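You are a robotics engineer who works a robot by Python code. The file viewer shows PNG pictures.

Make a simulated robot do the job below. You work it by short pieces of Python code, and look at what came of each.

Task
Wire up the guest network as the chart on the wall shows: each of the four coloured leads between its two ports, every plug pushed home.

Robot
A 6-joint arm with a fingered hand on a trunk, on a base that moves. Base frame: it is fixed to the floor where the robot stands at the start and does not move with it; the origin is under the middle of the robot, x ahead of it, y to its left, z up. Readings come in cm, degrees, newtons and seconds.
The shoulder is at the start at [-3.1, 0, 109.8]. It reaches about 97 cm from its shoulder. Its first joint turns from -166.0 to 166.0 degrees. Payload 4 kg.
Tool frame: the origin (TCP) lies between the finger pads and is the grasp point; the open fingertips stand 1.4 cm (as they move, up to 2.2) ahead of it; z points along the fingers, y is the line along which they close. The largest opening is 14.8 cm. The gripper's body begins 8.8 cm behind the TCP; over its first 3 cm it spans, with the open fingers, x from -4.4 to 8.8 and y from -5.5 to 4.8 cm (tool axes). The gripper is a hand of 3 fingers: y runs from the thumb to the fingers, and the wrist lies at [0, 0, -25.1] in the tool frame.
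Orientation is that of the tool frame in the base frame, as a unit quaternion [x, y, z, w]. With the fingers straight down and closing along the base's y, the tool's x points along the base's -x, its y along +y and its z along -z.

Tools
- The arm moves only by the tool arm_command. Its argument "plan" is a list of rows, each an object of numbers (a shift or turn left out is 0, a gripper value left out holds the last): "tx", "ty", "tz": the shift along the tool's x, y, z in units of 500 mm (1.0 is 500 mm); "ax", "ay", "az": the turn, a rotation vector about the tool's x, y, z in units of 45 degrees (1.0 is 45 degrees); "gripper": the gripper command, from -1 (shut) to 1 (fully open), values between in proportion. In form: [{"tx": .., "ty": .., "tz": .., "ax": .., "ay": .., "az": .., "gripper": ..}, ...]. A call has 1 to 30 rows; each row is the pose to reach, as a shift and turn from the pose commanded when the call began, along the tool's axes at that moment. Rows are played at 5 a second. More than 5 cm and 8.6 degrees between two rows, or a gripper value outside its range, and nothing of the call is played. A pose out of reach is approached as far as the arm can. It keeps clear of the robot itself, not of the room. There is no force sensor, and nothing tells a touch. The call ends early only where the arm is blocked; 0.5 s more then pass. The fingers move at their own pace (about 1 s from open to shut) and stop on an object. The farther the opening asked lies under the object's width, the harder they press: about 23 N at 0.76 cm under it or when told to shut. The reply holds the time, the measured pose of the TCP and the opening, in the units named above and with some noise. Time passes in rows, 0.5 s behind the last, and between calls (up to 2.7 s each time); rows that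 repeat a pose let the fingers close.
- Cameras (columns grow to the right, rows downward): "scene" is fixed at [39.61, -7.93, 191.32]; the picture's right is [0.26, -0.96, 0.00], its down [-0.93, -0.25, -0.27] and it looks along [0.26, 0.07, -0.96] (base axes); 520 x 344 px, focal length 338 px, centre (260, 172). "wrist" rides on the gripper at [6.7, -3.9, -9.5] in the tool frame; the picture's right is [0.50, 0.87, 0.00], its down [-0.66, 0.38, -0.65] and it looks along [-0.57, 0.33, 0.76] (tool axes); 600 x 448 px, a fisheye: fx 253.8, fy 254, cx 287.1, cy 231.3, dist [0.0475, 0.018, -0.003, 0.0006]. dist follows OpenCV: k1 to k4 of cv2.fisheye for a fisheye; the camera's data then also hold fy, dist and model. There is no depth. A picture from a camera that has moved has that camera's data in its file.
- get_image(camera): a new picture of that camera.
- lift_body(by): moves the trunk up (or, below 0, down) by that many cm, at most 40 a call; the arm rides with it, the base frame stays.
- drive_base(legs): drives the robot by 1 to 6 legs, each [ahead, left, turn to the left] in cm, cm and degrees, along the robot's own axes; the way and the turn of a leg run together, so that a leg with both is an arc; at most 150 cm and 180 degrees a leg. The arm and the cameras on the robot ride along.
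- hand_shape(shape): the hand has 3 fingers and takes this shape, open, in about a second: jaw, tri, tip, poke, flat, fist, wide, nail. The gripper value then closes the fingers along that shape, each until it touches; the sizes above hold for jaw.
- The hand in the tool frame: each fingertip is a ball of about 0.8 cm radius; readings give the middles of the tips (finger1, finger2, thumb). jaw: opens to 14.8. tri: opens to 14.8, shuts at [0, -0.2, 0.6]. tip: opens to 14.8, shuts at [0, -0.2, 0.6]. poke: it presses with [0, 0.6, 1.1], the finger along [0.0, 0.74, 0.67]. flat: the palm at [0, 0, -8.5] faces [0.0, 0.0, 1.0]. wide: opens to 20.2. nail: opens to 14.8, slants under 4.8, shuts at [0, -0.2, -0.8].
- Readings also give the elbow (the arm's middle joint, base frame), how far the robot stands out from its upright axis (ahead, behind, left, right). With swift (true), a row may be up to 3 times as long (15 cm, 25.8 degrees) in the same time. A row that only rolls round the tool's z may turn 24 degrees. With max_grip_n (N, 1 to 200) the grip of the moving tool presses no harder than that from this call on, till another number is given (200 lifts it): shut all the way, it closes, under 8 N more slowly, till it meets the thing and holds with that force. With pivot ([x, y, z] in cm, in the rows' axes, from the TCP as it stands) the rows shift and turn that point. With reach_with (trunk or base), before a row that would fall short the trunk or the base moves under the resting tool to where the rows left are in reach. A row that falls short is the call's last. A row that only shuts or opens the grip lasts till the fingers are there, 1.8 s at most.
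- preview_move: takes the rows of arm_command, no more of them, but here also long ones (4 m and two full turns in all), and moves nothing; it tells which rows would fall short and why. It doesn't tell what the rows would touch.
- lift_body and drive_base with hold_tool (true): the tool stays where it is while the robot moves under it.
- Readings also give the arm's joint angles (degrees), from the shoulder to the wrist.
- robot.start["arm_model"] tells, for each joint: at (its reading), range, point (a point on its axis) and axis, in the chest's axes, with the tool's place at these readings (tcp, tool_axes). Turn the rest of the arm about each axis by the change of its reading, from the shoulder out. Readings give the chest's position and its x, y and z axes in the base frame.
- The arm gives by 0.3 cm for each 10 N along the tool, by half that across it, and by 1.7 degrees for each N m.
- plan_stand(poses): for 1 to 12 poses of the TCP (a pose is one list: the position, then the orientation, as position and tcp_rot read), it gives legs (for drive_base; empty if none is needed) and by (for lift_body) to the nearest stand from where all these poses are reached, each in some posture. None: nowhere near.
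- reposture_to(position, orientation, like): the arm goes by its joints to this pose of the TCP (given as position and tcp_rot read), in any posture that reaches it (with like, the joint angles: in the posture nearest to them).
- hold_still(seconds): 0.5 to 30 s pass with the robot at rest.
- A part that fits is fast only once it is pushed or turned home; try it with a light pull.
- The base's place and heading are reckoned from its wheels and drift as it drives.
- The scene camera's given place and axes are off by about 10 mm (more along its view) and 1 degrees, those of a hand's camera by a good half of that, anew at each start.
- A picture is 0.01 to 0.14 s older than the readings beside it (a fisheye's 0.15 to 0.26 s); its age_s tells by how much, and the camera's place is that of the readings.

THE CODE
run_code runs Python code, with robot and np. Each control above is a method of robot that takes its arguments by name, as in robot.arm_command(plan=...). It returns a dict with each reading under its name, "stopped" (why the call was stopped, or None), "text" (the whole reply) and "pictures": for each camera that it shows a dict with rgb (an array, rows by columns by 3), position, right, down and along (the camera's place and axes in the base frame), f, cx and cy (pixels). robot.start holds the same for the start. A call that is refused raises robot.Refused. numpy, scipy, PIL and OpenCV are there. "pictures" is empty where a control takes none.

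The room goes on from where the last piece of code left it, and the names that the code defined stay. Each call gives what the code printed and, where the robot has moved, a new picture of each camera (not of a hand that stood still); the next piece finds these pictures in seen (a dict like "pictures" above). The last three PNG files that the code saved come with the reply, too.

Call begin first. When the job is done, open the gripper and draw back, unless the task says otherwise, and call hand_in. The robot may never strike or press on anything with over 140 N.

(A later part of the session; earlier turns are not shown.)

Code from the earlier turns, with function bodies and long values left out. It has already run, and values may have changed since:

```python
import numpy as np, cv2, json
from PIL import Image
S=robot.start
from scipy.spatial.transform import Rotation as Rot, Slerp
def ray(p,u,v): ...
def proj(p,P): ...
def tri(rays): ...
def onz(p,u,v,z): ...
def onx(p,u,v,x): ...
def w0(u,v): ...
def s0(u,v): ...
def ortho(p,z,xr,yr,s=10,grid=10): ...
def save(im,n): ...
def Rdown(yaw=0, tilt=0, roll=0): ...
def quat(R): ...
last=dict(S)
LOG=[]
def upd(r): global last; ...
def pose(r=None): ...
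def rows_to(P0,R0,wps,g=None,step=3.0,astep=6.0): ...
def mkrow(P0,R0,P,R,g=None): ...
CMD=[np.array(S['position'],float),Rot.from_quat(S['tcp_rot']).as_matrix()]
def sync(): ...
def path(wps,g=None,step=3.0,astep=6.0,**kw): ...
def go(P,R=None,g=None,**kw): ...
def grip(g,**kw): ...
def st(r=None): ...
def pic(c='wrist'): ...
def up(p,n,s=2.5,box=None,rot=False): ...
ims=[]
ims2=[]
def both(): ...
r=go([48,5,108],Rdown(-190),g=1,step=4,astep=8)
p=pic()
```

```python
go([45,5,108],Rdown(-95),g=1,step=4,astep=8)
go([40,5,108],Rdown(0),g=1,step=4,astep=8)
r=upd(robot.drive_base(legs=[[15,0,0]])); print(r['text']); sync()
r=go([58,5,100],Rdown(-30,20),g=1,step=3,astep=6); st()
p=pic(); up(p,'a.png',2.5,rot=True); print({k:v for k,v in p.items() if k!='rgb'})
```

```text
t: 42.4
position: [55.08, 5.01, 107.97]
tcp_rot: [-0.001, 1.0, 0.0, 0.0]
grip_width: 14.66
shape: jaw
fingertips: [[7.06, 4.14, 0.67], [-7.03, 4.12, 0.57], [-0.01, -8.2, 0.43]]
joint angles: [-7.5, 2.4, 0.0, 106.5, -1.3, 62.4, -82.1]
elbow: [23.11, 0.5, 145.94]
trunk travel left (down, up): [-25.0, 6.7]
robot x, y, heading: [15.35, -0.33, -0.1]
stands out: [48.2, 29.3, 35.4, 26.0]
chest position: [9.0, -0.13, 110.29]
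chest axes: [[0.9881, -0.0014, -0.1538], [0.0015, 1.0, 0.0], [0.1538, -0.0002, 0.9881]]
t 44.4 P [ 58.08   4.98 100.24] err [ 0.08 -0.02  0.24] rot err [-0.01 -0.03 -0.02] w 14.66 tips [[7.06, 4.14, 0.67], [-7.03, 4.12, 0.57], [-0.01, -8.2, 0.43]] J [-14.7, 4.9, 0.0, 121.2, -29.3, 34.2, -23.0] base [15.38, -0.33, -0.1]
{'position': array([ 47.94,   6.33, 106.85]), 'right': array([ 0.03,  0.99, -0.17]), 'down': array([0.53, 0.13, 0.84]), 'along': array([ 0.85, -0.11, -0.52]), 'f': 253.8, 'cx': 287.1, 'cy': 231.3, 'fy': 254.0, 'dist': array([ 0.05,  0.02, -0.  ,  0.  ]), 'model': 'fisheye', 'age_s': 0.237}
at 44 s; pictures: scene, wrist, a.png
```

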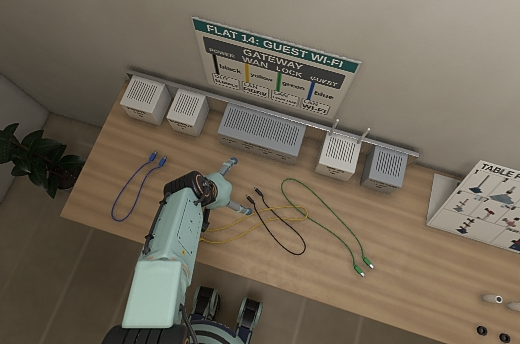

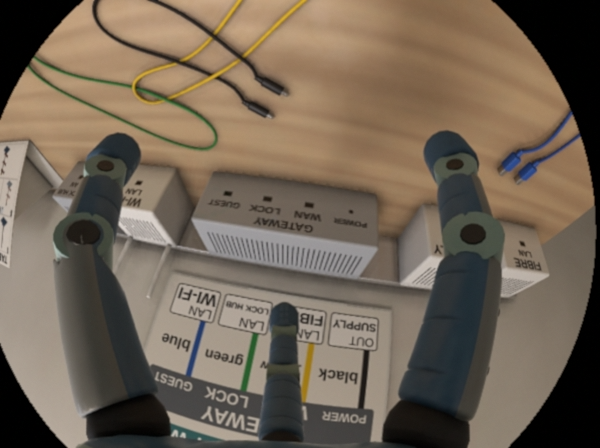

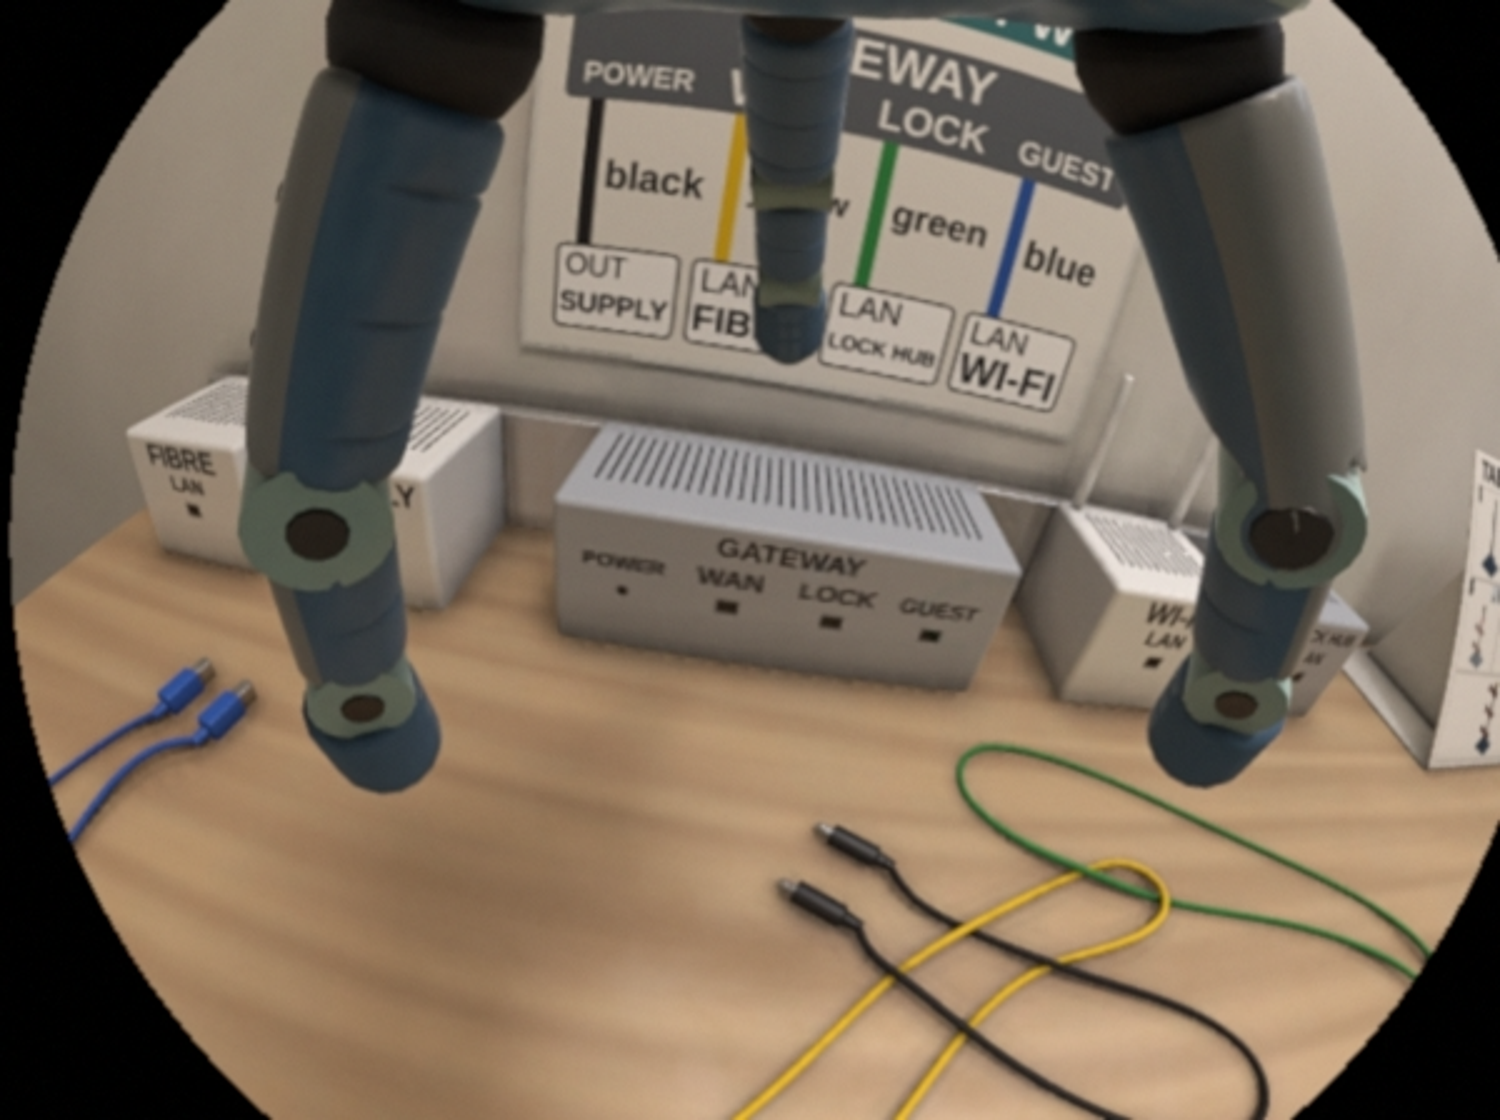

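```python
V=[]
def snap(tag='',still=0):
    if still: upd(robot.hold_still(seconds=still))
    p=pic(); P,R=pose(); p=dict(p); p['P']=P;p['R']=R;p['tag']=tag;p['tips']=np.array(last['fingertips']);p['cP']=CMD[0].copy();p['cR']=CMD[1].copy();p['J']=last['joint angles']
    V.append(p); return p
views=[([63,5,89],-30,10),([63,-5,88],-30,0),([63,-22,89],-30,10),([63,-36,88],-30,0),([60,-30,93],-60,15),([60,-15,93],0,15),([60,0,93],-60,15),([60,15,93],0,15),([63,15,88],-30,0),([63,29,89],-30,10),([63,43,88],-30,0),([60,36,93],0,15)]
def Rv(yaw,tilt):
    # camera-azimuth based tilt: lean back along the camera's line
    az=yaw+30
    return Rot.from_euler('z',az,degrees=True).as_matrix()@Rot.from_euler('y',-tilt,degrees=True).as_matrix()@Rdown(-30)
for P,yaw,t in views:
    r=go(P,Rv(yaw,t),g=0.7,step=3,astep=6); 
    if r['stopped']: break
    st(); snap('survey',0.5)
def mont(ps,n,cols=3,box=None,s=1,rot=True):
    L=[]
    for p in ps:
        im=Image.fromarray(p['rgb'])
        if box: im=im.crop(box)
        im=im.resize((int(im.width*s),int(im.height*s)),Image.BICUBIC)
        L.append(np.array(im.rotate(180) if rot else im))
    while len(L)%cols: L.append(np.zeros_like(L[0]))
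    save(np.vstack([np.hstack(L[i:i+cols]) for i in range(0,len(L),cols)]),n)
mont(V[:6],'a.png'); mont(V[6:12],'b.png')
```

```text
t 45.8 P [63.08  4.94 89.12] err [ 0.08 -0.06  0.12] rot err [ 0.08  0.01 -0.24] w 12.62 tips [[6.16, 3.54, 0.62], [-6.11, 3.44, 0.51], [0.07, -7.16, 0.64]] J [-6.4, 23.7, 0.0, 111.2, -4.5, 26.4, -49.8] base [15.38, -0.33, -0.1]
t 47.5 P [62.94 -4.97 88.22] err [-0.06  0.03  0.22] rot err [ 0.22 -0.06 -0.02] w 12.67 tips [[6.16, 3.54, 0.62], [-6.06, 3.61, 0.59], [0.07, -7.16, 0.64]] J [5.7, 28.8, 0.0, 102.2, 1.8, 40.2, -67.1] base [15.38, -0.33, -0.1]
t 49.6 P [ 62.86 -22.22  89.14] err [-0.14 -0.22  0.14] rot err [ 0.26 -0.05  0.25] w 12.67 tips [[6.16, 3.54, 0.62], [-6.06, 3.61, 0.59], [0.07, -7.16, 0.64]] J [25.9, 29.4, 0.0, 101.3, 15.3, 33.4, -97.8] base [15.38, -0.33, -0.1]
t 51.5 P [ 62.89 -36.12  88.18] err [-0.11 -0.12  0.18] rot err [ 0.33 -0.09 -0.02] w 12.67 tips [[6.16, 3.54, 0.62], [-6.06, 3.61, 0.59], [0.07, -7.16, 0.64]] J [35.9, 44.7, 0.0, 73.1, 6.7, 55.2, -99.5] base [15.38, -0.33, -0.1]
t 53.5 P [ 60.02 -30.26  93.28] err [ 0.02 -0.26  0.28] rot err [-0.47  0.07 -0.12] w 12.67 tips [[6.16, 3.54, 0.62], [-6.06, 3.61, 0.59], [0.07, -7.16, 0.64]] J [33.2, 24.6, 0.0, 103.7, 10.6, 29.5, -70.9] base [15.38, -0.33, -0.1]
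t 56.6 P [ 60.09 -15.08  93.06] err [ 0.09 -0.08  0.06] rot err [-0.14 -0.   -0.02] w 12.67 tips [[6.16, 3.54, 0.62], [-6.06, 3.61, 0.59], [0.07, -7.16, 0.64]] J [24.0, 19.5, 0.0, 112.1, 28.4, 34.4, -136.3] base [15.38, -0.33, -0.1]
t 59.6 P [60.15 -0.1  93.05] err [ 0.15 -0.1   0.05] rot err [-0.19  0.04 -0.35] w 12.67 tips [[6.16, 3.54, 0.62], [-6.06, 3.61, 0.59], [0.07, -7.16, 0.64]] J [-4.9, 14.9, 0.0, 119.0, -21.6, 26.5, -6.6] base [15.38, -0.33, -0.1]
t 62.6 P [60.07 14.94 93.09] err [ 0.07 -0.06  0.09] rot err [ 0.31 -0.    0.04] w 12.67 tips [[6.16, 3.54, 0.62], [-6.06, 3.61, 0.59], [0.07, -7.16, 0.64]] J [-16.2, 16.9, 0.0, 116.3, 3.3, 23.8, -77.1] base [15.38, -0.33, -0.1]
t 64.7 P [63.09 14.8  88.2 ] err [ 0.09 -0.2   0.2 ] rot err [ 0.25  0.05 -0.38] w 12.67 tips [[6.16, 3.54, 0.62], [-6.06, 3.61, 0.59], [0.07, -7.16, 0.64]] J [-16.7, 31.6, 0.0, 97.3, -3.4, 42.8, -40.7] base [15.38, -0.33, -0.1]
t 66.6 P [63.28 28.86 89.22] err [ 0.28 -0.14  0.22] rot err [-0.32 -0.01  0.09] w 12.67 tips [[6.16, 3.54, 0.62], [-6.06, 3.61, 0.59], [0.07, -7.16, 0.64]] J [-32.6, 34.2, 0.0, 92.7, -16.6, 38.5, -15.6] base [15.38, -0.33, -0.1]
t 68.5 P [63.19 42.87 88.15] err [ 0.19 -0.13  0.15] rot err [ 0.06  0.22 -0.27] w 12.67 tips [[6.16, 3.54, 0.62], [-6.06, 3.61, 0.59], [0.07, -7.16, 0.64]] J [-40.8, 52.9, 0.0, 57.2, -6.3, 63.5, -16.6] base [15.38, -0.33, -0.1]
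t 70.5 P [60.01 35.89 93.21] err [ 0.01 -0.11  0.21] rot err [ 0.35 -0.21 -0.32] w 12.67 tips [[6.16, 3.54, 0.62], [-6.06, 3.61, 0.59], [0.07, -7.16, 0.64]] J [-38.9, 29.5, 0.0, 95.7, -13.7, 33.3, -41.5] base [15.38, -0.33, -0.1]
at 71 s; pictures: scene, wrist, a.png, b.png
```

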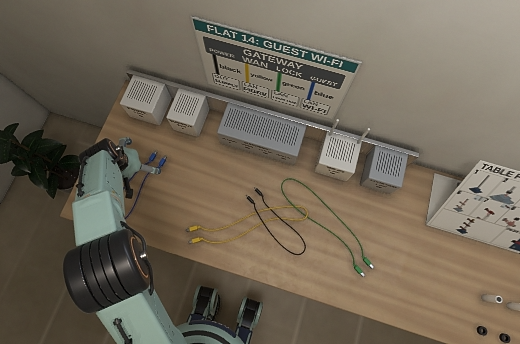

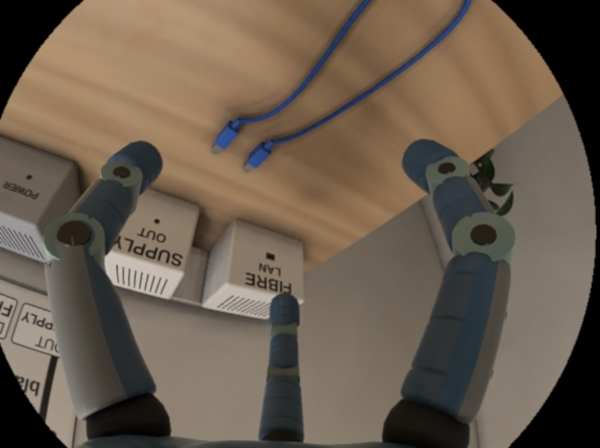

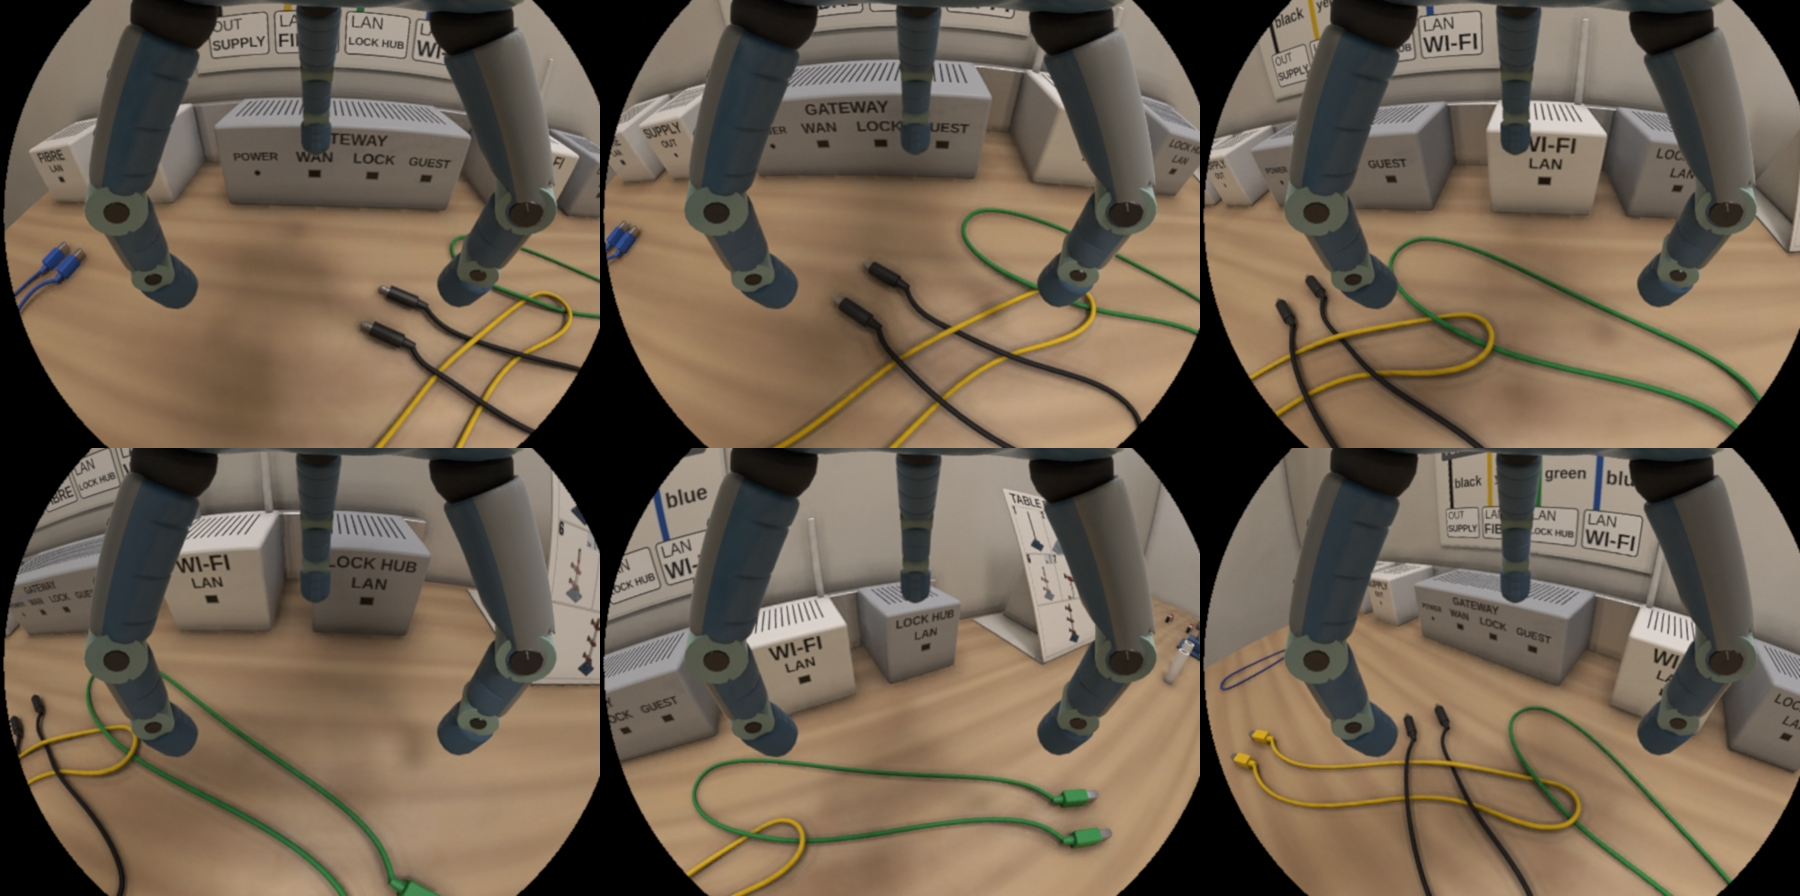

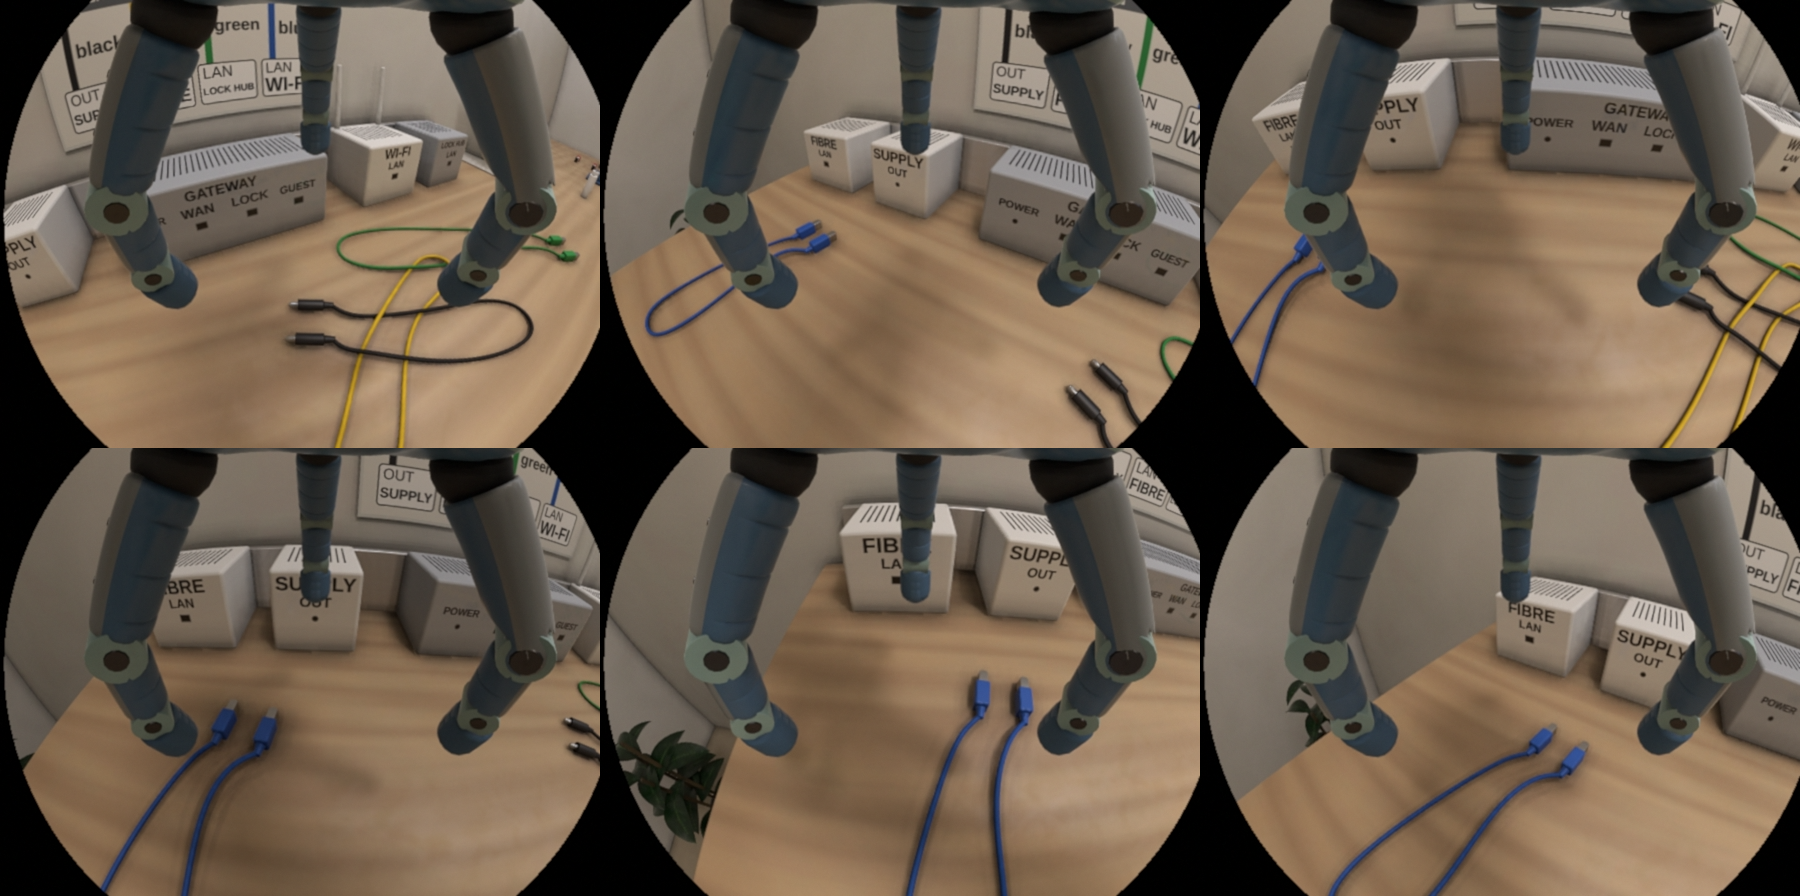

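```python
obs0={0:dict(FIBRE=(62,179),POWER=(257,173),WAN=(314,173),LOCK=(372,175),GUEST=(426,178)),
1:dict(SUPPLY=(76,155),POWER=(172,146),WAN=(222,144),LOCK=(280,143),GUEST=(342,145)),
2:dict(GUEST=(191,179),WIFI=(344,180),HUB=(477,188)),
3:dict(WIFI=(211,151),HUB=(366,153),GUEST=(67,160)),
4:dict(GUEST=(67,270),WIFI=(204,231),HUB=(326,199),LOCK=(26,282)),
5:dict(POWER=(232,171),WAN=(260,178),LOCK=(293,188),GUEST=(332,201),HUB=(585,288)),
6:dict(SUPPLY=(28,276),WAN=(202,226),LOCK=(252,212),GUEST=(298,200),WIFI=(395,176),HUB=(449,163)),
7:dict(FIBRE=(226,164),SUPPLY=(297,185),POWER=(415,221),GUEST=(561,271)),
8:dict(SUPPLY=(192,140),POWER=(347,139),WAN=(405,143),LOCK=(457,148)),
9:dict(FIBRE=(185,170),SUPPLY=(315,170),POWER=(457,179)),
10:dict(SUPPLY=(436,141)),
11:dict(FIBRE=(329,191),SUPPLY=(442,226),POWER=(570,270))}
from scipy import ndimage as ndi
def blob(p,u,v,rad=11):
    g=p['rgb'].astype(float).mean(2); u=int(round(u));v=int(round(v))
    u0=max(u-rad,0);v0=max(v-rad,0)
    w=g[v0:v+rad+1,u0:u+rad+1]
    bg=np.percentile(w,65); c=g[v-2:v+3,u-2:u+3]; lo=c.min()
    m=w<(bg+lo)/2; L,n=ndi.label(m)
    iy,ix=np.unravel_index(c.argmin(),c.shape); l=L[v-2+iy-v0,u-2+ix-u0]
    mm=ndi.binary_dilation(L==l,iterations=2)
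    lo2=np.percentile(w[L==l],60)
    wt=np.clip((bg*0.93-w)/(bg*0.93-lo2),0,1)*mm
    cy,cx=ndi.center_of_mass(wt)
    return np.array([cx+u0,cy+v0]),wt.sum()
OBS=[];tiles=[]
for i,d in obs0.items():
    for n,(u,v) in d.items():
        c,a=blob(V[i],599-u,447-v); OBS.append((i,n,c))
        M=np.array([[-6,0,72+6*c[0]],[0,-6,72+6*c[1]]]); t=cv2.warpAffine(V[i]['rgb'],M,(144,144),flags=cv2.INTER_CUBIC)
        cv2.circle(t,(72,72),2,(255,0,0),-1); cv2.putText(t,f'{i}{n}',(2,140),0,0.45,(255,255,0),1); tiles.append(t)
while len(tiles)%10: tiles.append(tiles[0]*0)
save(np.vstack([np.hstack(tiles[i:i+10]) for i in range(0,len(tiles),10)]),'a.png')
names=['FIBRE','SUPPLY','POWER','WAN','LOCK','GUEST','WIFI','HUB']
for n in names: print(n,tri([ray(V[i],*c) for i,m,c in OBS if m==n])[0],np.array(tri([ray(V[i],*c) for i,m,c in OBS if m==n])[1]))
for p in V[:12]:
    Rc=np.stack([p['right'],p['down'],p['along']],1)
    print(p['R'].T@(p['position']-p['P']),np.degrees(Rot.from_matrix(p['R'].T@Rc).as_rotvec()))
```

```text
FIBRE [79.76 44.17 83.39] [0.05 0.05 0.03 0.04]
SUPPLY [79.27 28.44 83.26] [0.03 0.12 0.03 0.13 0.13 0.08 0.08]
POWER [78.49 11.07 83.2 ] [0.1  0.07 0.13 0.03 0.1  0.08 0.18]
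WAN [78.11  4.62 83.26] [0.04 0.09 0.09 0.04 0.09]
LOCK [77.73 -1.73 83.27] [0.02 0.13 0.12 0.02 0.08 0.14]
GUEST [76.23 -7.84 84.07] [0.44 0.18 1.04 2.28 0.89 0.77 0.23 0.71]
WIFI [ 76.74 -25.59  83.16] [0.01 0.13 0.08 0.07]
HUB [ 76.08 -41.56  83.07] [0.01 0.12 0.1  0.22 0.11]
[ 6.6  -3.91 -9.35] [-36.92 -21.27  57.34]
[ 6.58 -4.01 -9.44] [-36.91 -21.31  57.42]
[ 6.63 -3.8  -9.42] [-37.04 -21.41  57.38]
[ 6.56 -3.88 -9.39] [-36.91 -21.55  57.42]
[ 6.7  -3.95 -9.56] [-36.85 -21.26  57.35]
[ 6.78 -3.95 -9.48] [-37.19 -21.35  57.37]
[ 6.64 -3.96 -9.58] [-37.07 -21.35  57.29]
[ 6.69 -3.97 -9.54] [-36.85 -21.3   57.24]
[ 6.6  -3.78 -9.42] [-36.86 -21.32  57.31]
[ 6.65 -3.94 -9.4 ] [-36.81 -21.41  57.51]
[ 6.73 -3.84 -9.51] [-37.06 -21.41  57.28]
[ 6.5  -4.02 -9.3 ] [-36.97 -21.28  57.29]
at 71 s; pictures: a.png
```

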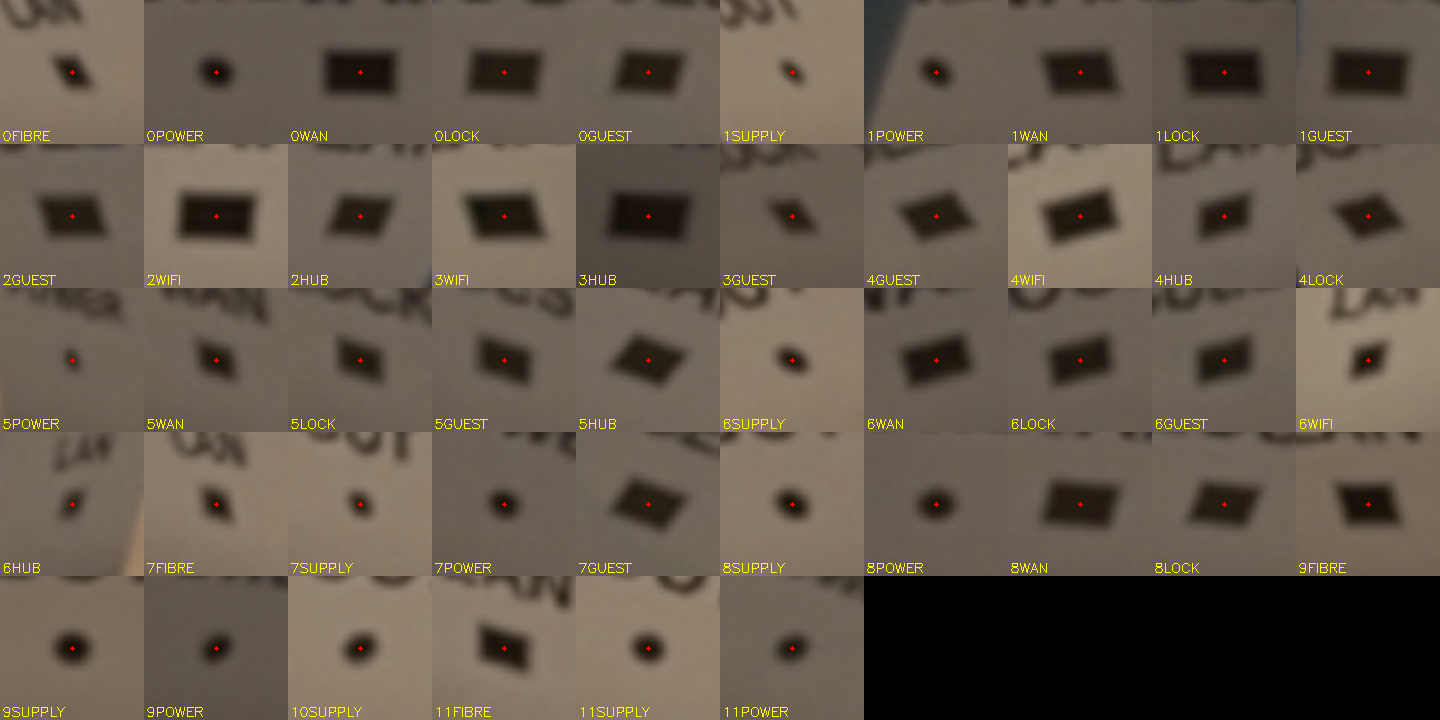

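```python
OBS=[(i,'LOCK' if (i==3 and n=='GUEST') else n,c) for i,n,c in OBS]
for n in ['LOCK','GUEST']: print(n,tri([ray(V[i],*c) for i,m,c in OBS if m==n]))
for k in range(6):
    r=upd(robot.hold_still(seconds=0.5)); p=pic(); P,R=pose()
    Rc=np.stack([p['right'],p['down'],p['along']],1)
    print(r['position'],r['tcp_rot'],p['position'].tolist(),p['along'].tolist(),r['chest position'],r['joint angles'],np.round(blob(p,270,257)[0],2), R.T@(p['position']-P),np.degrees(Rot.from_matrix(R.T@Rc).as_rotvec()))
```

```text
LOCK (array([77.8 , -1.74, 83.25]), [np.float64(0.015216040198184034), np.float64(0.11417899559518543), np.float64(0.14354815024977996), np.float64(0.1752081379726731), np.float64(0.04295555542934035), np.float64(0.08970570986998072), np.float64(0.11175958503469766)])
GUEST (array([77.53, -8.11, 83.2 ]), [np.float64(0.02702259070433452), np.float64(0.08993488325823909), np.float64(0.09199842891032234), np.float64(0.1192287778893242), np.float64(0.04917492838384972), np.float64(0.13152309279673643), np.float64(0.17082254279044995)])
[60.02, 35.92, 93.17] [0.004, 0.991, 0.066, 0.113] [51.62, 30.87, 100.15] [0.7196, 0.4113, -0.5595] [9.19, -0.28, 110.31] [-38.9, 29.6, 0.0, 95.6, -13.7, 33.6, -41.4] [270.   256.37] [ 6.51 -4.03 -9.28] [-37.11 -21.32  57.3 ]
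[60.02, 35.92, 93.17] [0.004, 0.991, 0.066, 0.113] [51.61, 30.86, 100.15] [0.7196, 0.4113, -0.5595] [9.19, -0.28, 110.31] [-38.9, 29.6, 0.0, 95.6, -13.7, 33.6, -41.4] [270.   256.39] [ 6.52 -4.04 -9.29] [-37.1  -21.32  57.3 ]
[60.02, 35.92, 93.18] [0.004, 0.991, 0.066, 0.113] [51.61, 30.87, 100.15] [0.7196, 0.4113, -0.5595] [9.19, -0.28, 110.31] [-38.9, 29.6, 0.0, 95.6, -13.7, 33.6, -41.4] [270.02 256.37] [ 6.52 -4.03 -9.28] [-37.1  -21.32  57.3 ]
[60.02, 35.92, 93.17] [0.004, 0.991, 0.066, 0.113] [51.61, 30.87, 100.15] [0.7196, 0.4113, -0.5595] [9.19, -0.28, 110.31] [-38.9, 29.6, 0.0, 95.6, -13.7, 33.6, -41.4] [270.   256.38] [ 6.52 -4.03 -9.29] [-37.11 -21.32  57.3 ]
[60.02, 35.92, 93.17] [0.004, 0.991, 0.066, 0.113] [51.61, 30.87, 100.15] [0.7196, 0.4113, -0.5595] [9.19, -0.28, 110.31] [-38.9, 29.6, 0.0, 95.6, -13.7, 33.6, -41.4] [270.02 256.39] [ 6.52 -4.03 -9.29] [-37.11 -21.32  57.3 ]
[60.02, 35.92, 93.17] [0.004, 0.991, 0.066, 0.113] [51.61, 30.87, 100.15] [0.7196, 0.4113, -0.5595] [9.19, -0.28, 110.31] [-38.9, 29.6, 0.0, 95.6, -13.7, 33.6, -41.4] [270.01 256.4 ] [ 6.52 -4.03 -9.29] [-37.11 -21.32  57.3 ]
at 74 s; pictures: scene, wrist
```

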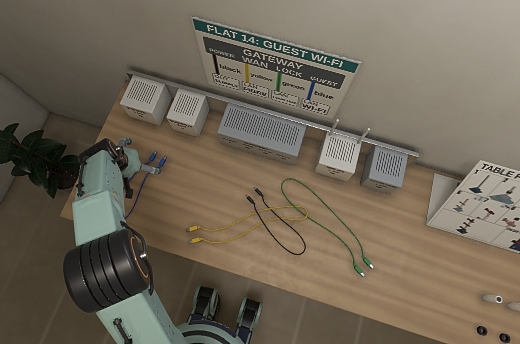

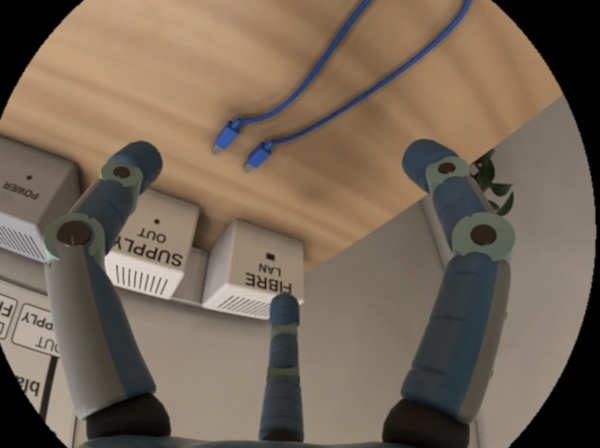

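```python
from scipy.optimize import least_squares
def camR(p): 
    U,_,Vt=np.linalg.svd(np.stack([p['right'],p['down'],p['along']],1)); return U@Vt
Rm0=Rot.from_matrix([p['R'].T@camR(p) for p in V[:12]]).mean().as_matrix()
tm0=np.mean([p['R'].T@(p['position']-p['P']) for p in V[:12]],0)
print(tm0,Rm0)
INTR={k:V[0][k] for k in('f','fy','cx','cy','dist','model')}
def mkcam(P,R,tm,Rm,rgb=None):
    Rc=R@Rm; d=dict(INTR); d.update(position=P+R@tm,right=Rc[:,0],down=Rc[:,1],along=Rc[:,2],rgb=rgb); return d
def toolpose(p,src):
    if src=='cmd': return p['cP'],p['cR']
    if src=='read': return p['P'],p['R']
    R=camR(p)@Rm0.T; P=p['position']-R@tm0
    if src=='cam': return P,R
    return (P+p['P'])/2, Rot.from_matrix([R,p['R']]).mean().as_matrix()
P0={n:tri([ray(V[i],*c) for i,m,c in OBS if m==n])[0] for n in names}
for src in ('cmd','read','cam','avg'):
    TP=[toolpose(p,src) for p in V[:12]]
    def res(x):
        tm=tm0+x[:3];Rm=Rot.from_rotvec(np.radians(x[3:6])).as_matrix()@Rm0
        pts=dict(zip(names,x[6:].reshape(-1,3)))
        r=[proj(mkcam(*TP[i],tm,Rm),pts[n])-c for i,n,c in OBS]
        return np.concatenate(r+[x[:3]/0.5*0.7,x[3:6]/0.6*0.7])
    s=least_squares(res,np.concatenate([np.zeros(6)]+[P0[n] for n in names]))
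    cov=np.linalg.inv(s.jac.T@s.jac)*np.mean(s.fun**2)
    print(src,'rms',np.sqrt(np.mean(s.fun[:-6]**2)),s.x[:6],np.sqrt(np.diag(cov))[:6]); print(s.x[6:].reshape(-1,3).T)
```

```text
[ 6.64 -3.92 -9.45] [[ 0.5  -0.66 -0.57]
 [ 0.87  0.38  0.33]
 [ 0.   -0.65  0.76]]
cmd rms 0.49529955957322747 [ 0.38  0.28  0.19  0.04 -0.37  0.11] [0.06 0.05 0.13 0.07 0.08 0.07]
[[ 79.9   79.19  78.46  78.18  77.83  77.47  76.77  76.05]
 [ 44.97  28.9   11.44   5.02  -1.38  -7.78 -25.15 -41.17]
 [ 82.91  82.88  82.88  82.9   82.95  82.99  82.9   82.86]]
read rms 0.5346745357116827 [ 0.28  0.19  0.16  0.13 -0.12  0.12] [0.06 0.06 0.14 0.07 0.09 0.07]
[[ 79.92  79.19  78.36  77.97  77.69  77.56  76.58  75.92]
 [ 44.57  28.59  11.21   4.79  -1.59  -7.96 -25.38 -41.33]
 [ 83.13  83.07  83.07  83.12  83.1   82.94  83.03  82.97]]
cam rms 0.2995805852585757 [ 0.41  0.16  0.58  0.26 -0.13  0.21] [0.04 0.03 0.08 0.04 0.05 0.04]
[[ 79.8   79.12  78.28  78.01  77.7   77.4   76.6   75.89]
 [ 44.38  28.54  11.17   4.78  -1.61  -8.   -25.4  -41.41]
 [ 82.61  82.6   82.58  82.57  82.57  82.56  82.53  82.49]]
avg rms 0.32450820391209173 [ 0.35  0.18  0.38  0.19 -0.12  0.16] [0.04 0.04 0.09 0.05 0.06 0.04]
[[ 79.86  79.16  78.32  77.99  77.7   77.48  76.59  75.9 ]
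 [ 44.47  28.56  11.19   4.78  -1.6   -7.98 -25.39 -41.37]
 [ 82.87  82.83  82.82  82.84  82.83  82.74  82.78  82.73]]
at 74 s; pictures: none, as the robot has not moved
```

```python
tm=tm0+np.array([0.41,0.16,0.5]); Rm=Rot.from_rotvec(np.radians([0.26,-0.13,0.21])).as_matrix()@Rm0
def C(p):
    if 'toolP' not in p:
        R=camR(p)@Rm0.T; p['toolP']=p['position']-R@tm0; p['toolR']=R
    return mkcam(p['toolP'],p['toolR'],tm,Rm,p['rgb'])
def rr(i,u,v): return ray(C(V[i]),599-u,447-v)
print(tri([rr(9,225,272),rr(10,382,246),rr(11,342,292)]),tri([rr(9,266,281),rr(10,424,251),rr(11,374,311)]))
print('box bottom',tri([rr(9,234,200),rr(10,349,164),rr(11,369,226)]))
def Rr(yaw,tilt,roll):
    az=yaw+30
    return Rot.from_euler('z',az,degrees=True).as_matrix()@Rot.from_euler('y',-tilt,degrees=True).as_matrix()@Rot.from_euler('x',roll,degrees=True).as_matrix()@Rdown(-30)
views=[([66,35,85],-30,0,0),([65,33,85],30,10,0),([65,31,86],-30,20,25),([65,30,87],-30,10,-25),([66,36,85],-90,10,0),([64,35,85],-120,20,0),([60,20,90],-30,-15,0),([60,8,92],-30,0,30),([60,0,92],-30,0,-30),([62,-8,88],-90,10,0),([62,-12,88],30,10,0)]
n0=len(V)
for P,yaw,t,ro in views:
    r=go(P,Rr(yaw,t,ro),g=0.3,step=3,astep=8); 
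    if r['stopped']: break
    snap('survey',0.5); st()
mont(V[n0:n0+6],'a.png'); mont(V[n0+6:],'b.png')
```

```text
(array([67.69, 36.7 , 78.56]), [np.float64(0.11896699963709302), np.float64(0.043207229209433595), np.float64(0.09600191439297572)]) (array([66.9 , 32.79, 78.61]), [np.float64(0.05249284339119357), np.float64(0.028433293279517456), np.float64(0.07793132535180558)])
box bottom (array([79.74, 38.36, 78.44]), [np.float64(0.41801244605190496), np.float64(0.11665162803286958), np.float64(0.5299495451751933)])
t 76.0 P [66.12 35.01 84.97] err [ 0.12  0.01 -0.03] rot err [-0.08  0.14 -0.02] w 9.69 tips [[4.83, 2.82, 0.65], [-4.83, 2.66, 0.58], [0.03, -5.58, 0.62]] J [-33.4, 50.6, 0.0, 66.4, -5.8, 55.8, -23.8] base [15.38, -0.33, -0.1]
t 78.5 P [65.1  32.81 85.1 ] err [ 0.1  -0.19  0.1 ] rot err [ 0.06 -0.01 -0.22] w 9.69 tips [[4.83, 2.82, 0.65], [-4.83, 2.66, 0.58], [0.03, -5.58, 0.62]] J [-30.3, 42.3, 0.0, 83.8, 1.0, 37.6, -91.1] base [15.38, -0.33, -0.1]
t 81.1 P [65.16 30.92 86.23] err [ 0.16 -0.08  0.23] rot err [ 0.05 -0.01 -0.18] w 9.69 tips [[4.83, 2.82, 0.65], [-4.83, 2.66, 0.58], [0.03, -5.58, 0.62]] J [-24.6, 34.4, 0.0, 105.7, 71.1, 12.3, -108.8] base [15.38, -0.33, -0.1]
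t 83.6 P [65.08 29.78 87.24] err [ 0.08 -0.22  0.24] rot err [-0.06  0.12 -0.06] w 9.7 tips [[4.83, 2.82, 0.65], [-4.83, 2.66, 0.58], [0.03, -5.58, 0.62]] J [-40.0, 50.4, 0.0, 69.0, -33.6, 67.7, -0.7] base [15.38, -0.33, -0.1]
t 86.1 P [66.21 35.96 85.19] err [ 0.21 -0.04  0.19] rot err [-0.19  0.23  0.22] w 9.7 tips [[4.83, 2.82, 0.65], [-4.83, 2.66, 0.58], [0.03, -5.58, 0.62]] J [-38.0, 52.9, 0.0, 62.7, -17.8, 60.2, 46.8] base [15.38, -0.33, -0.1]
t 87.7 P [64.17 34.9  85.12] err [ 0.17 -0.1   0.12] rot err [ 0.12  0.09 -0.06] w 9.7 tips [[4.83, 2.82, 0.65], [-4.83, 2.66, 0.58], [0.03, -5.58, 0.62]] J [-40.3, 58.9, 0.0, 52.9, -21.3, 76.0, 78.5] base [15.38, -0.33, -0.1]
t 91.2 P [60.07 20.09 90.16] err [0.07 0.09 0.16] rot err [-0.03 -0.01 -0.03] w 9.7 tips [[4.83, 2.82, 0.65], [-4.83, 2.66, 0.58], [0.03, -5.58, 0.62]] J [-20.8, 36.5, 0.0, 85.2, 2.4, 63.9, -40.2] base [15.38, -0.33, -0.1]
t 93.1 P [59.99  7.97 92.17] err [-0.01 -0.03  0.17] rot err [0.16 0.19 0.05] w 9.7 tips [[4.83, 2.82, 0.65], [-4.83, 2.66, 0.58], [0.03, -5.58, 0.62]] J [5.4, 25.0, 0.0, 108.4, 42.1, 49.7, -96.9] base [15.38, -0.33, -0.1]
t 95.6 P [60.09 -0.11 92.09] err [ 0.09 -0.11  0.09] rot err [-0.08  0.13 -0.04] w 9.7 tips [[4.83, 2.82, 0.65], [-4.83, 2.66, 0.58], [0.03, -5.58, 0.62]] J [-15.2, 26.9, 0.0, 105.2, -39.1, 55.2, -17.6] base [15.38, -0.33, -0.1]
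t 98.2 P [61.98 -8.29 87.98] err [-0.02 -0.29 -0.02] rot err [-0.18  0.04 -0.17] w 9.7 tips [[4.83, 2.82, 0.65], [-4.83, 2.66, 0.58], [0.03, -5.58, 0.62]] J [5.0, 25.9, 0.0, 109.1, -14.8, 31.3, 7.5] base [15.38, -0.33, -0.1]
t 102.1 P [ 61.96 -12.16  88.05] err [-0.04 -0.16  0.05] rot err [-0.2   0.03 -0.12] w 9.7 tips [[4.83, 2.82, 0.65], [-4.83, 2.66, 0.58], [0.03, -5.58, 0.62]] J [18.5, 28.7, 0.0, 104.2, 20.2, 38.4, -154.0] base [15.38, -0.33, -0.1]
at 102 s; pictures: scene, wrist, a.png, b.png
```

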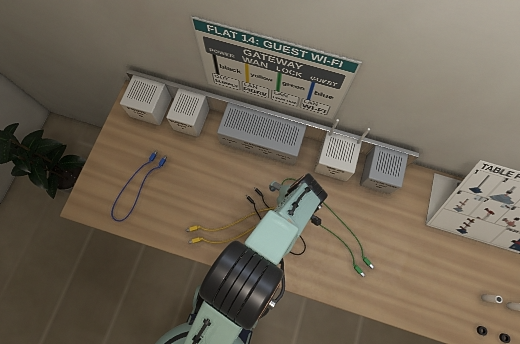

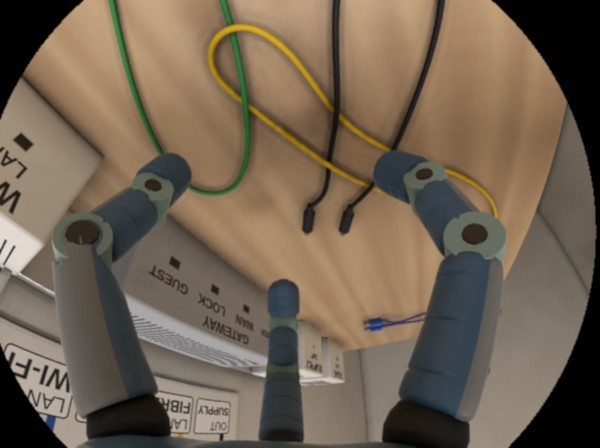

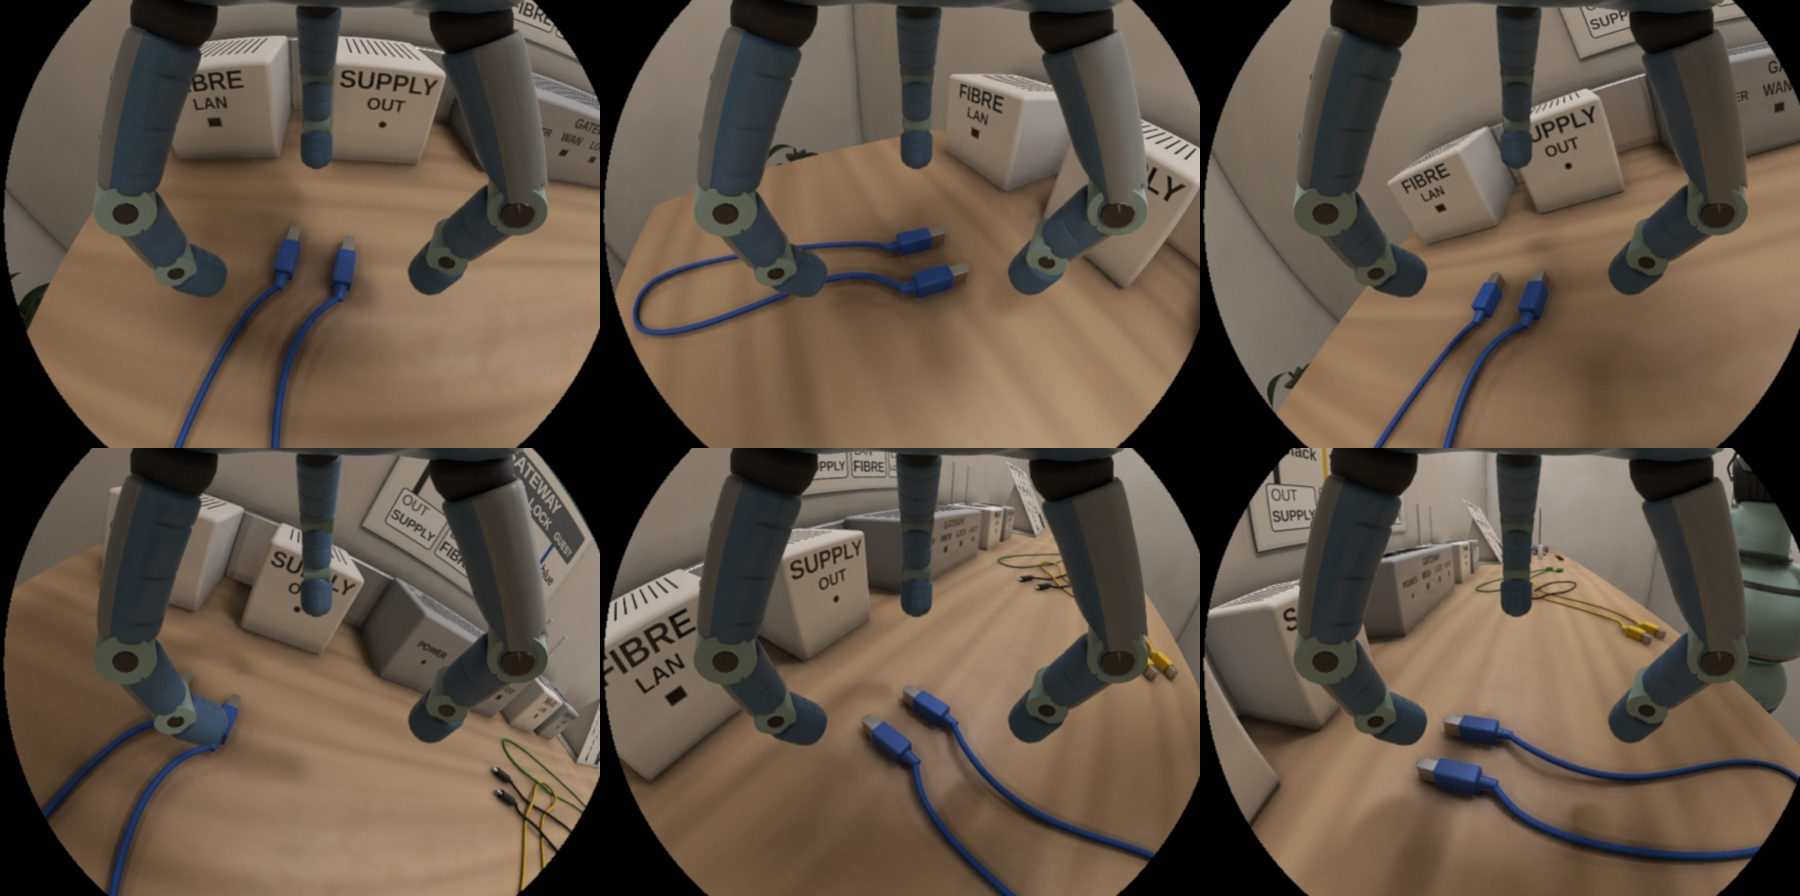

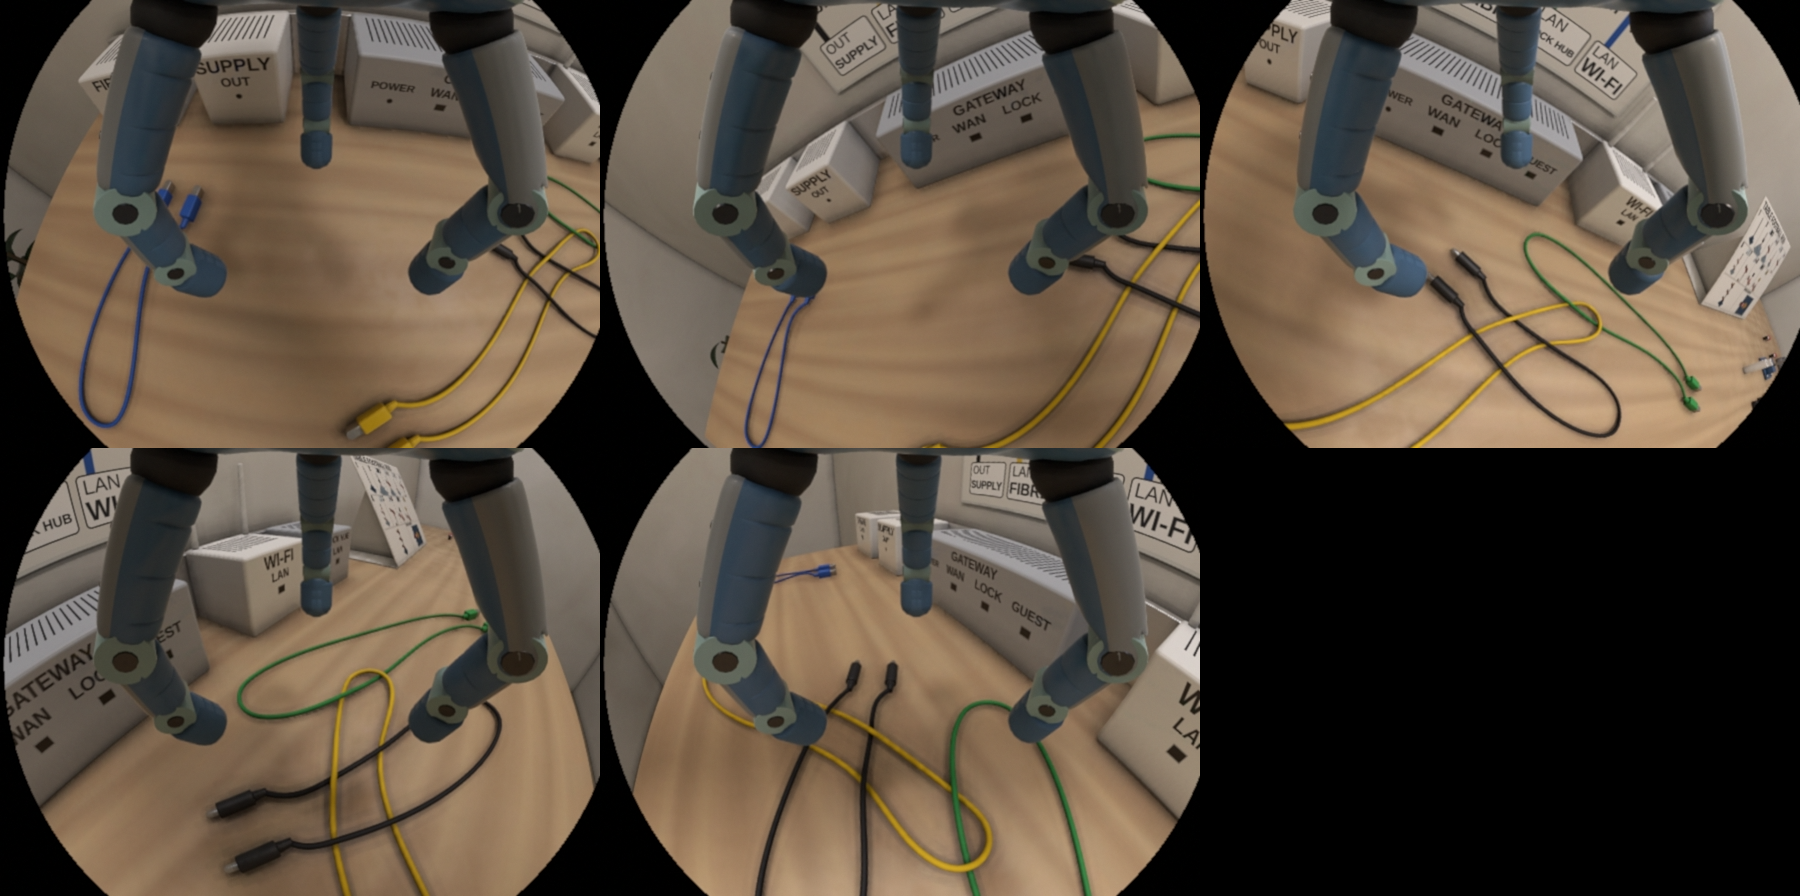

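```python
vis={12:['FIBRE','SUPPLY','WAN','LOCK'],13:['FIBRE'],14:['FIBRE','SUPPLY','WAN'],15:['SUPPLY','POWER'],16:['FIBRE','SUPPLY'],18:['SUPPLY','POWER'],19:['SUPPLY','WAN','LOCK'],20:['SUPPLY','POWER','WAN','LOCK','GUEST'],21:['WAN','WIFI'],22:['WAN','LOCK','GUEST','WIFI']}
PORT=dict(zip(names,np.array([[79.8,79.12,78.28,78.01,77.7,77.4,76.6,75.89],[44.38,28.54,11.17,4.78,-1.61,-8,-25.4,-41.41],[82.66]*8]).T))
OBS=[o for o in OBS if o[0]<12]
for i,ns in vis.items():
    for n in ns:
        uv=proj(C(V[i]),PORT[n]); c,a=blob(V[i],*uv,rad=14); print(i,n,c-uv,end='; '); OBS.append((i,n,c))
print()
for p in V: C(p)
def res(x):
    tm_=tm0+x[:3];Rm_=Rot.from_rotvec(np.radians(x[3:6])).as_matrix()@Rm0
    pts=dict(zip(names,x[6:].reshape(-1,3)))
    r=[proj(mkcam(V[i]['toolP'],V[i]['toolR'],tm_,Rm_),pts[n])-c for i,n,c in OBS]
    return np.concatenate(r+[x[:3]/0.5*0.4,x[3:6]/0.6*0.4])
s=least_squares(res,np.concatenate([np.zeros(6)]+[PORT[n] for n in names]),loss='soft_l1',f_scale=0.7)
cov=np.linalg.inv(s.jac.T@s.jac)*np.mean(s.fun**2)
print('rms',np.sqrt(np.mean(s.fun[:-6]**2)),s.x[:6],np.sqrt(np.diag(cov))[:6]); print(s.x[6:].reshape(-1,3).T)
tm=tm0+s.x[:3];Rm=Rot.from_rotvec(np.radians(s.x[3:6])).as_matrix()@Rm0; PORT=dict(zip(names,s.x[6:].reshape(-1,3)))
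def crop(p,c,half=50,s=5):
    M=np.array([[-s,0,half*s+s*c[0]],[0,-s,half*s+s*c[1]]],float); return cv2.warpAffine(p['rgb'],M,(2*half*s,2*half*s),flags=cv2.INTER_CUBIC)
def grid(tiles,n,cols=3):
    tiles=list(tiles)
    while len(tiles)%cols: tiles.append(tiles[0]*0)
    save(np.vstack([np.hstack(tiles[i:i+cols]) for i in range(0,len(tiles),cols)]),n)
def bright(t,g=0.7): return (255*(t/255.)**g).astype(np.uint8)
grid([bright(crop(V[i],proj(C(V[i]),[67.3,34.7,78.6]),60,5)) for i in (12,13,14,16,17,10)],'a.png')
grid([bright(crop(V[i],proj(C(V[i]),[62.5,-0.3,78.6]),60,5),0.55) for i in (0,1,6,20,21,22)],'b.png')
```

```text
12 FIBRE [ 1.19 -0.86]; 12 SUPPLY [ 0.02 -1.34]; 12 WAN [-0.23 -1.41]; 12 LOCK [-0.27 -1.39]; 13 FIBRE [0.27 0.58]; 14 FIBRE [ 0.62 -0.5 ]; 14 SUPPLY [ 0.78 -0.49]; 14 WAN [ 1.3  -0.13]; 15 SUPPLY [-0.37 -0.51]; 15 POWER [-0.43 -0.56]; 16 FIBRE [ 4.07 -1.6 ]; 16 SUPPLY [ 1.72 -0.77]; 18 SUPPLY [0.43 0.15]; 18 POWER [-0.12  0.03]; 19 SUPPLY [ 0.2  -0.54]; 19 WAN [ 0.11 -0.71]; 19 LOCK [ 0.03 -0.68]; 20 SUPPLY [ 0.66 -0.1 ]; 20 POWER [ 0.29 -0.32]; 20 WAN [ 0.2  -0.61]; 20 LOCK [ 0.01 -0.71]; 20 GUEST [-0.06 -0.82]; 21 WAN [ 1.76 -0.53]; 21 WIFI [ 0.86 -0.1 ]; 22 WAN [-0.84 -0.24]; 22 LOCK [-0.83 -0.23]; 22 GUEST [-0.64 -0.23]; 22 WIFI [0.48 0.25]; 
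rms 0.41344769625019123 [ 0.36  0.23  0.43  0.27 -0.17  0.21] [0.03 0.03 0.04 0.04 0.05 0.04]
[[ 80.02  79.2   78.31  78.08  77.75  77.44  76.71  75.91]
 [ 44.6   28.59  11.2    4.81  -1.6   -7.99 -25.36 -41.38]
 [ 82.69  82.73  82.76  82.74  82.73  82.73  82.7   82.7 ]]
at 102 s; pictures: a.png, b.png
```

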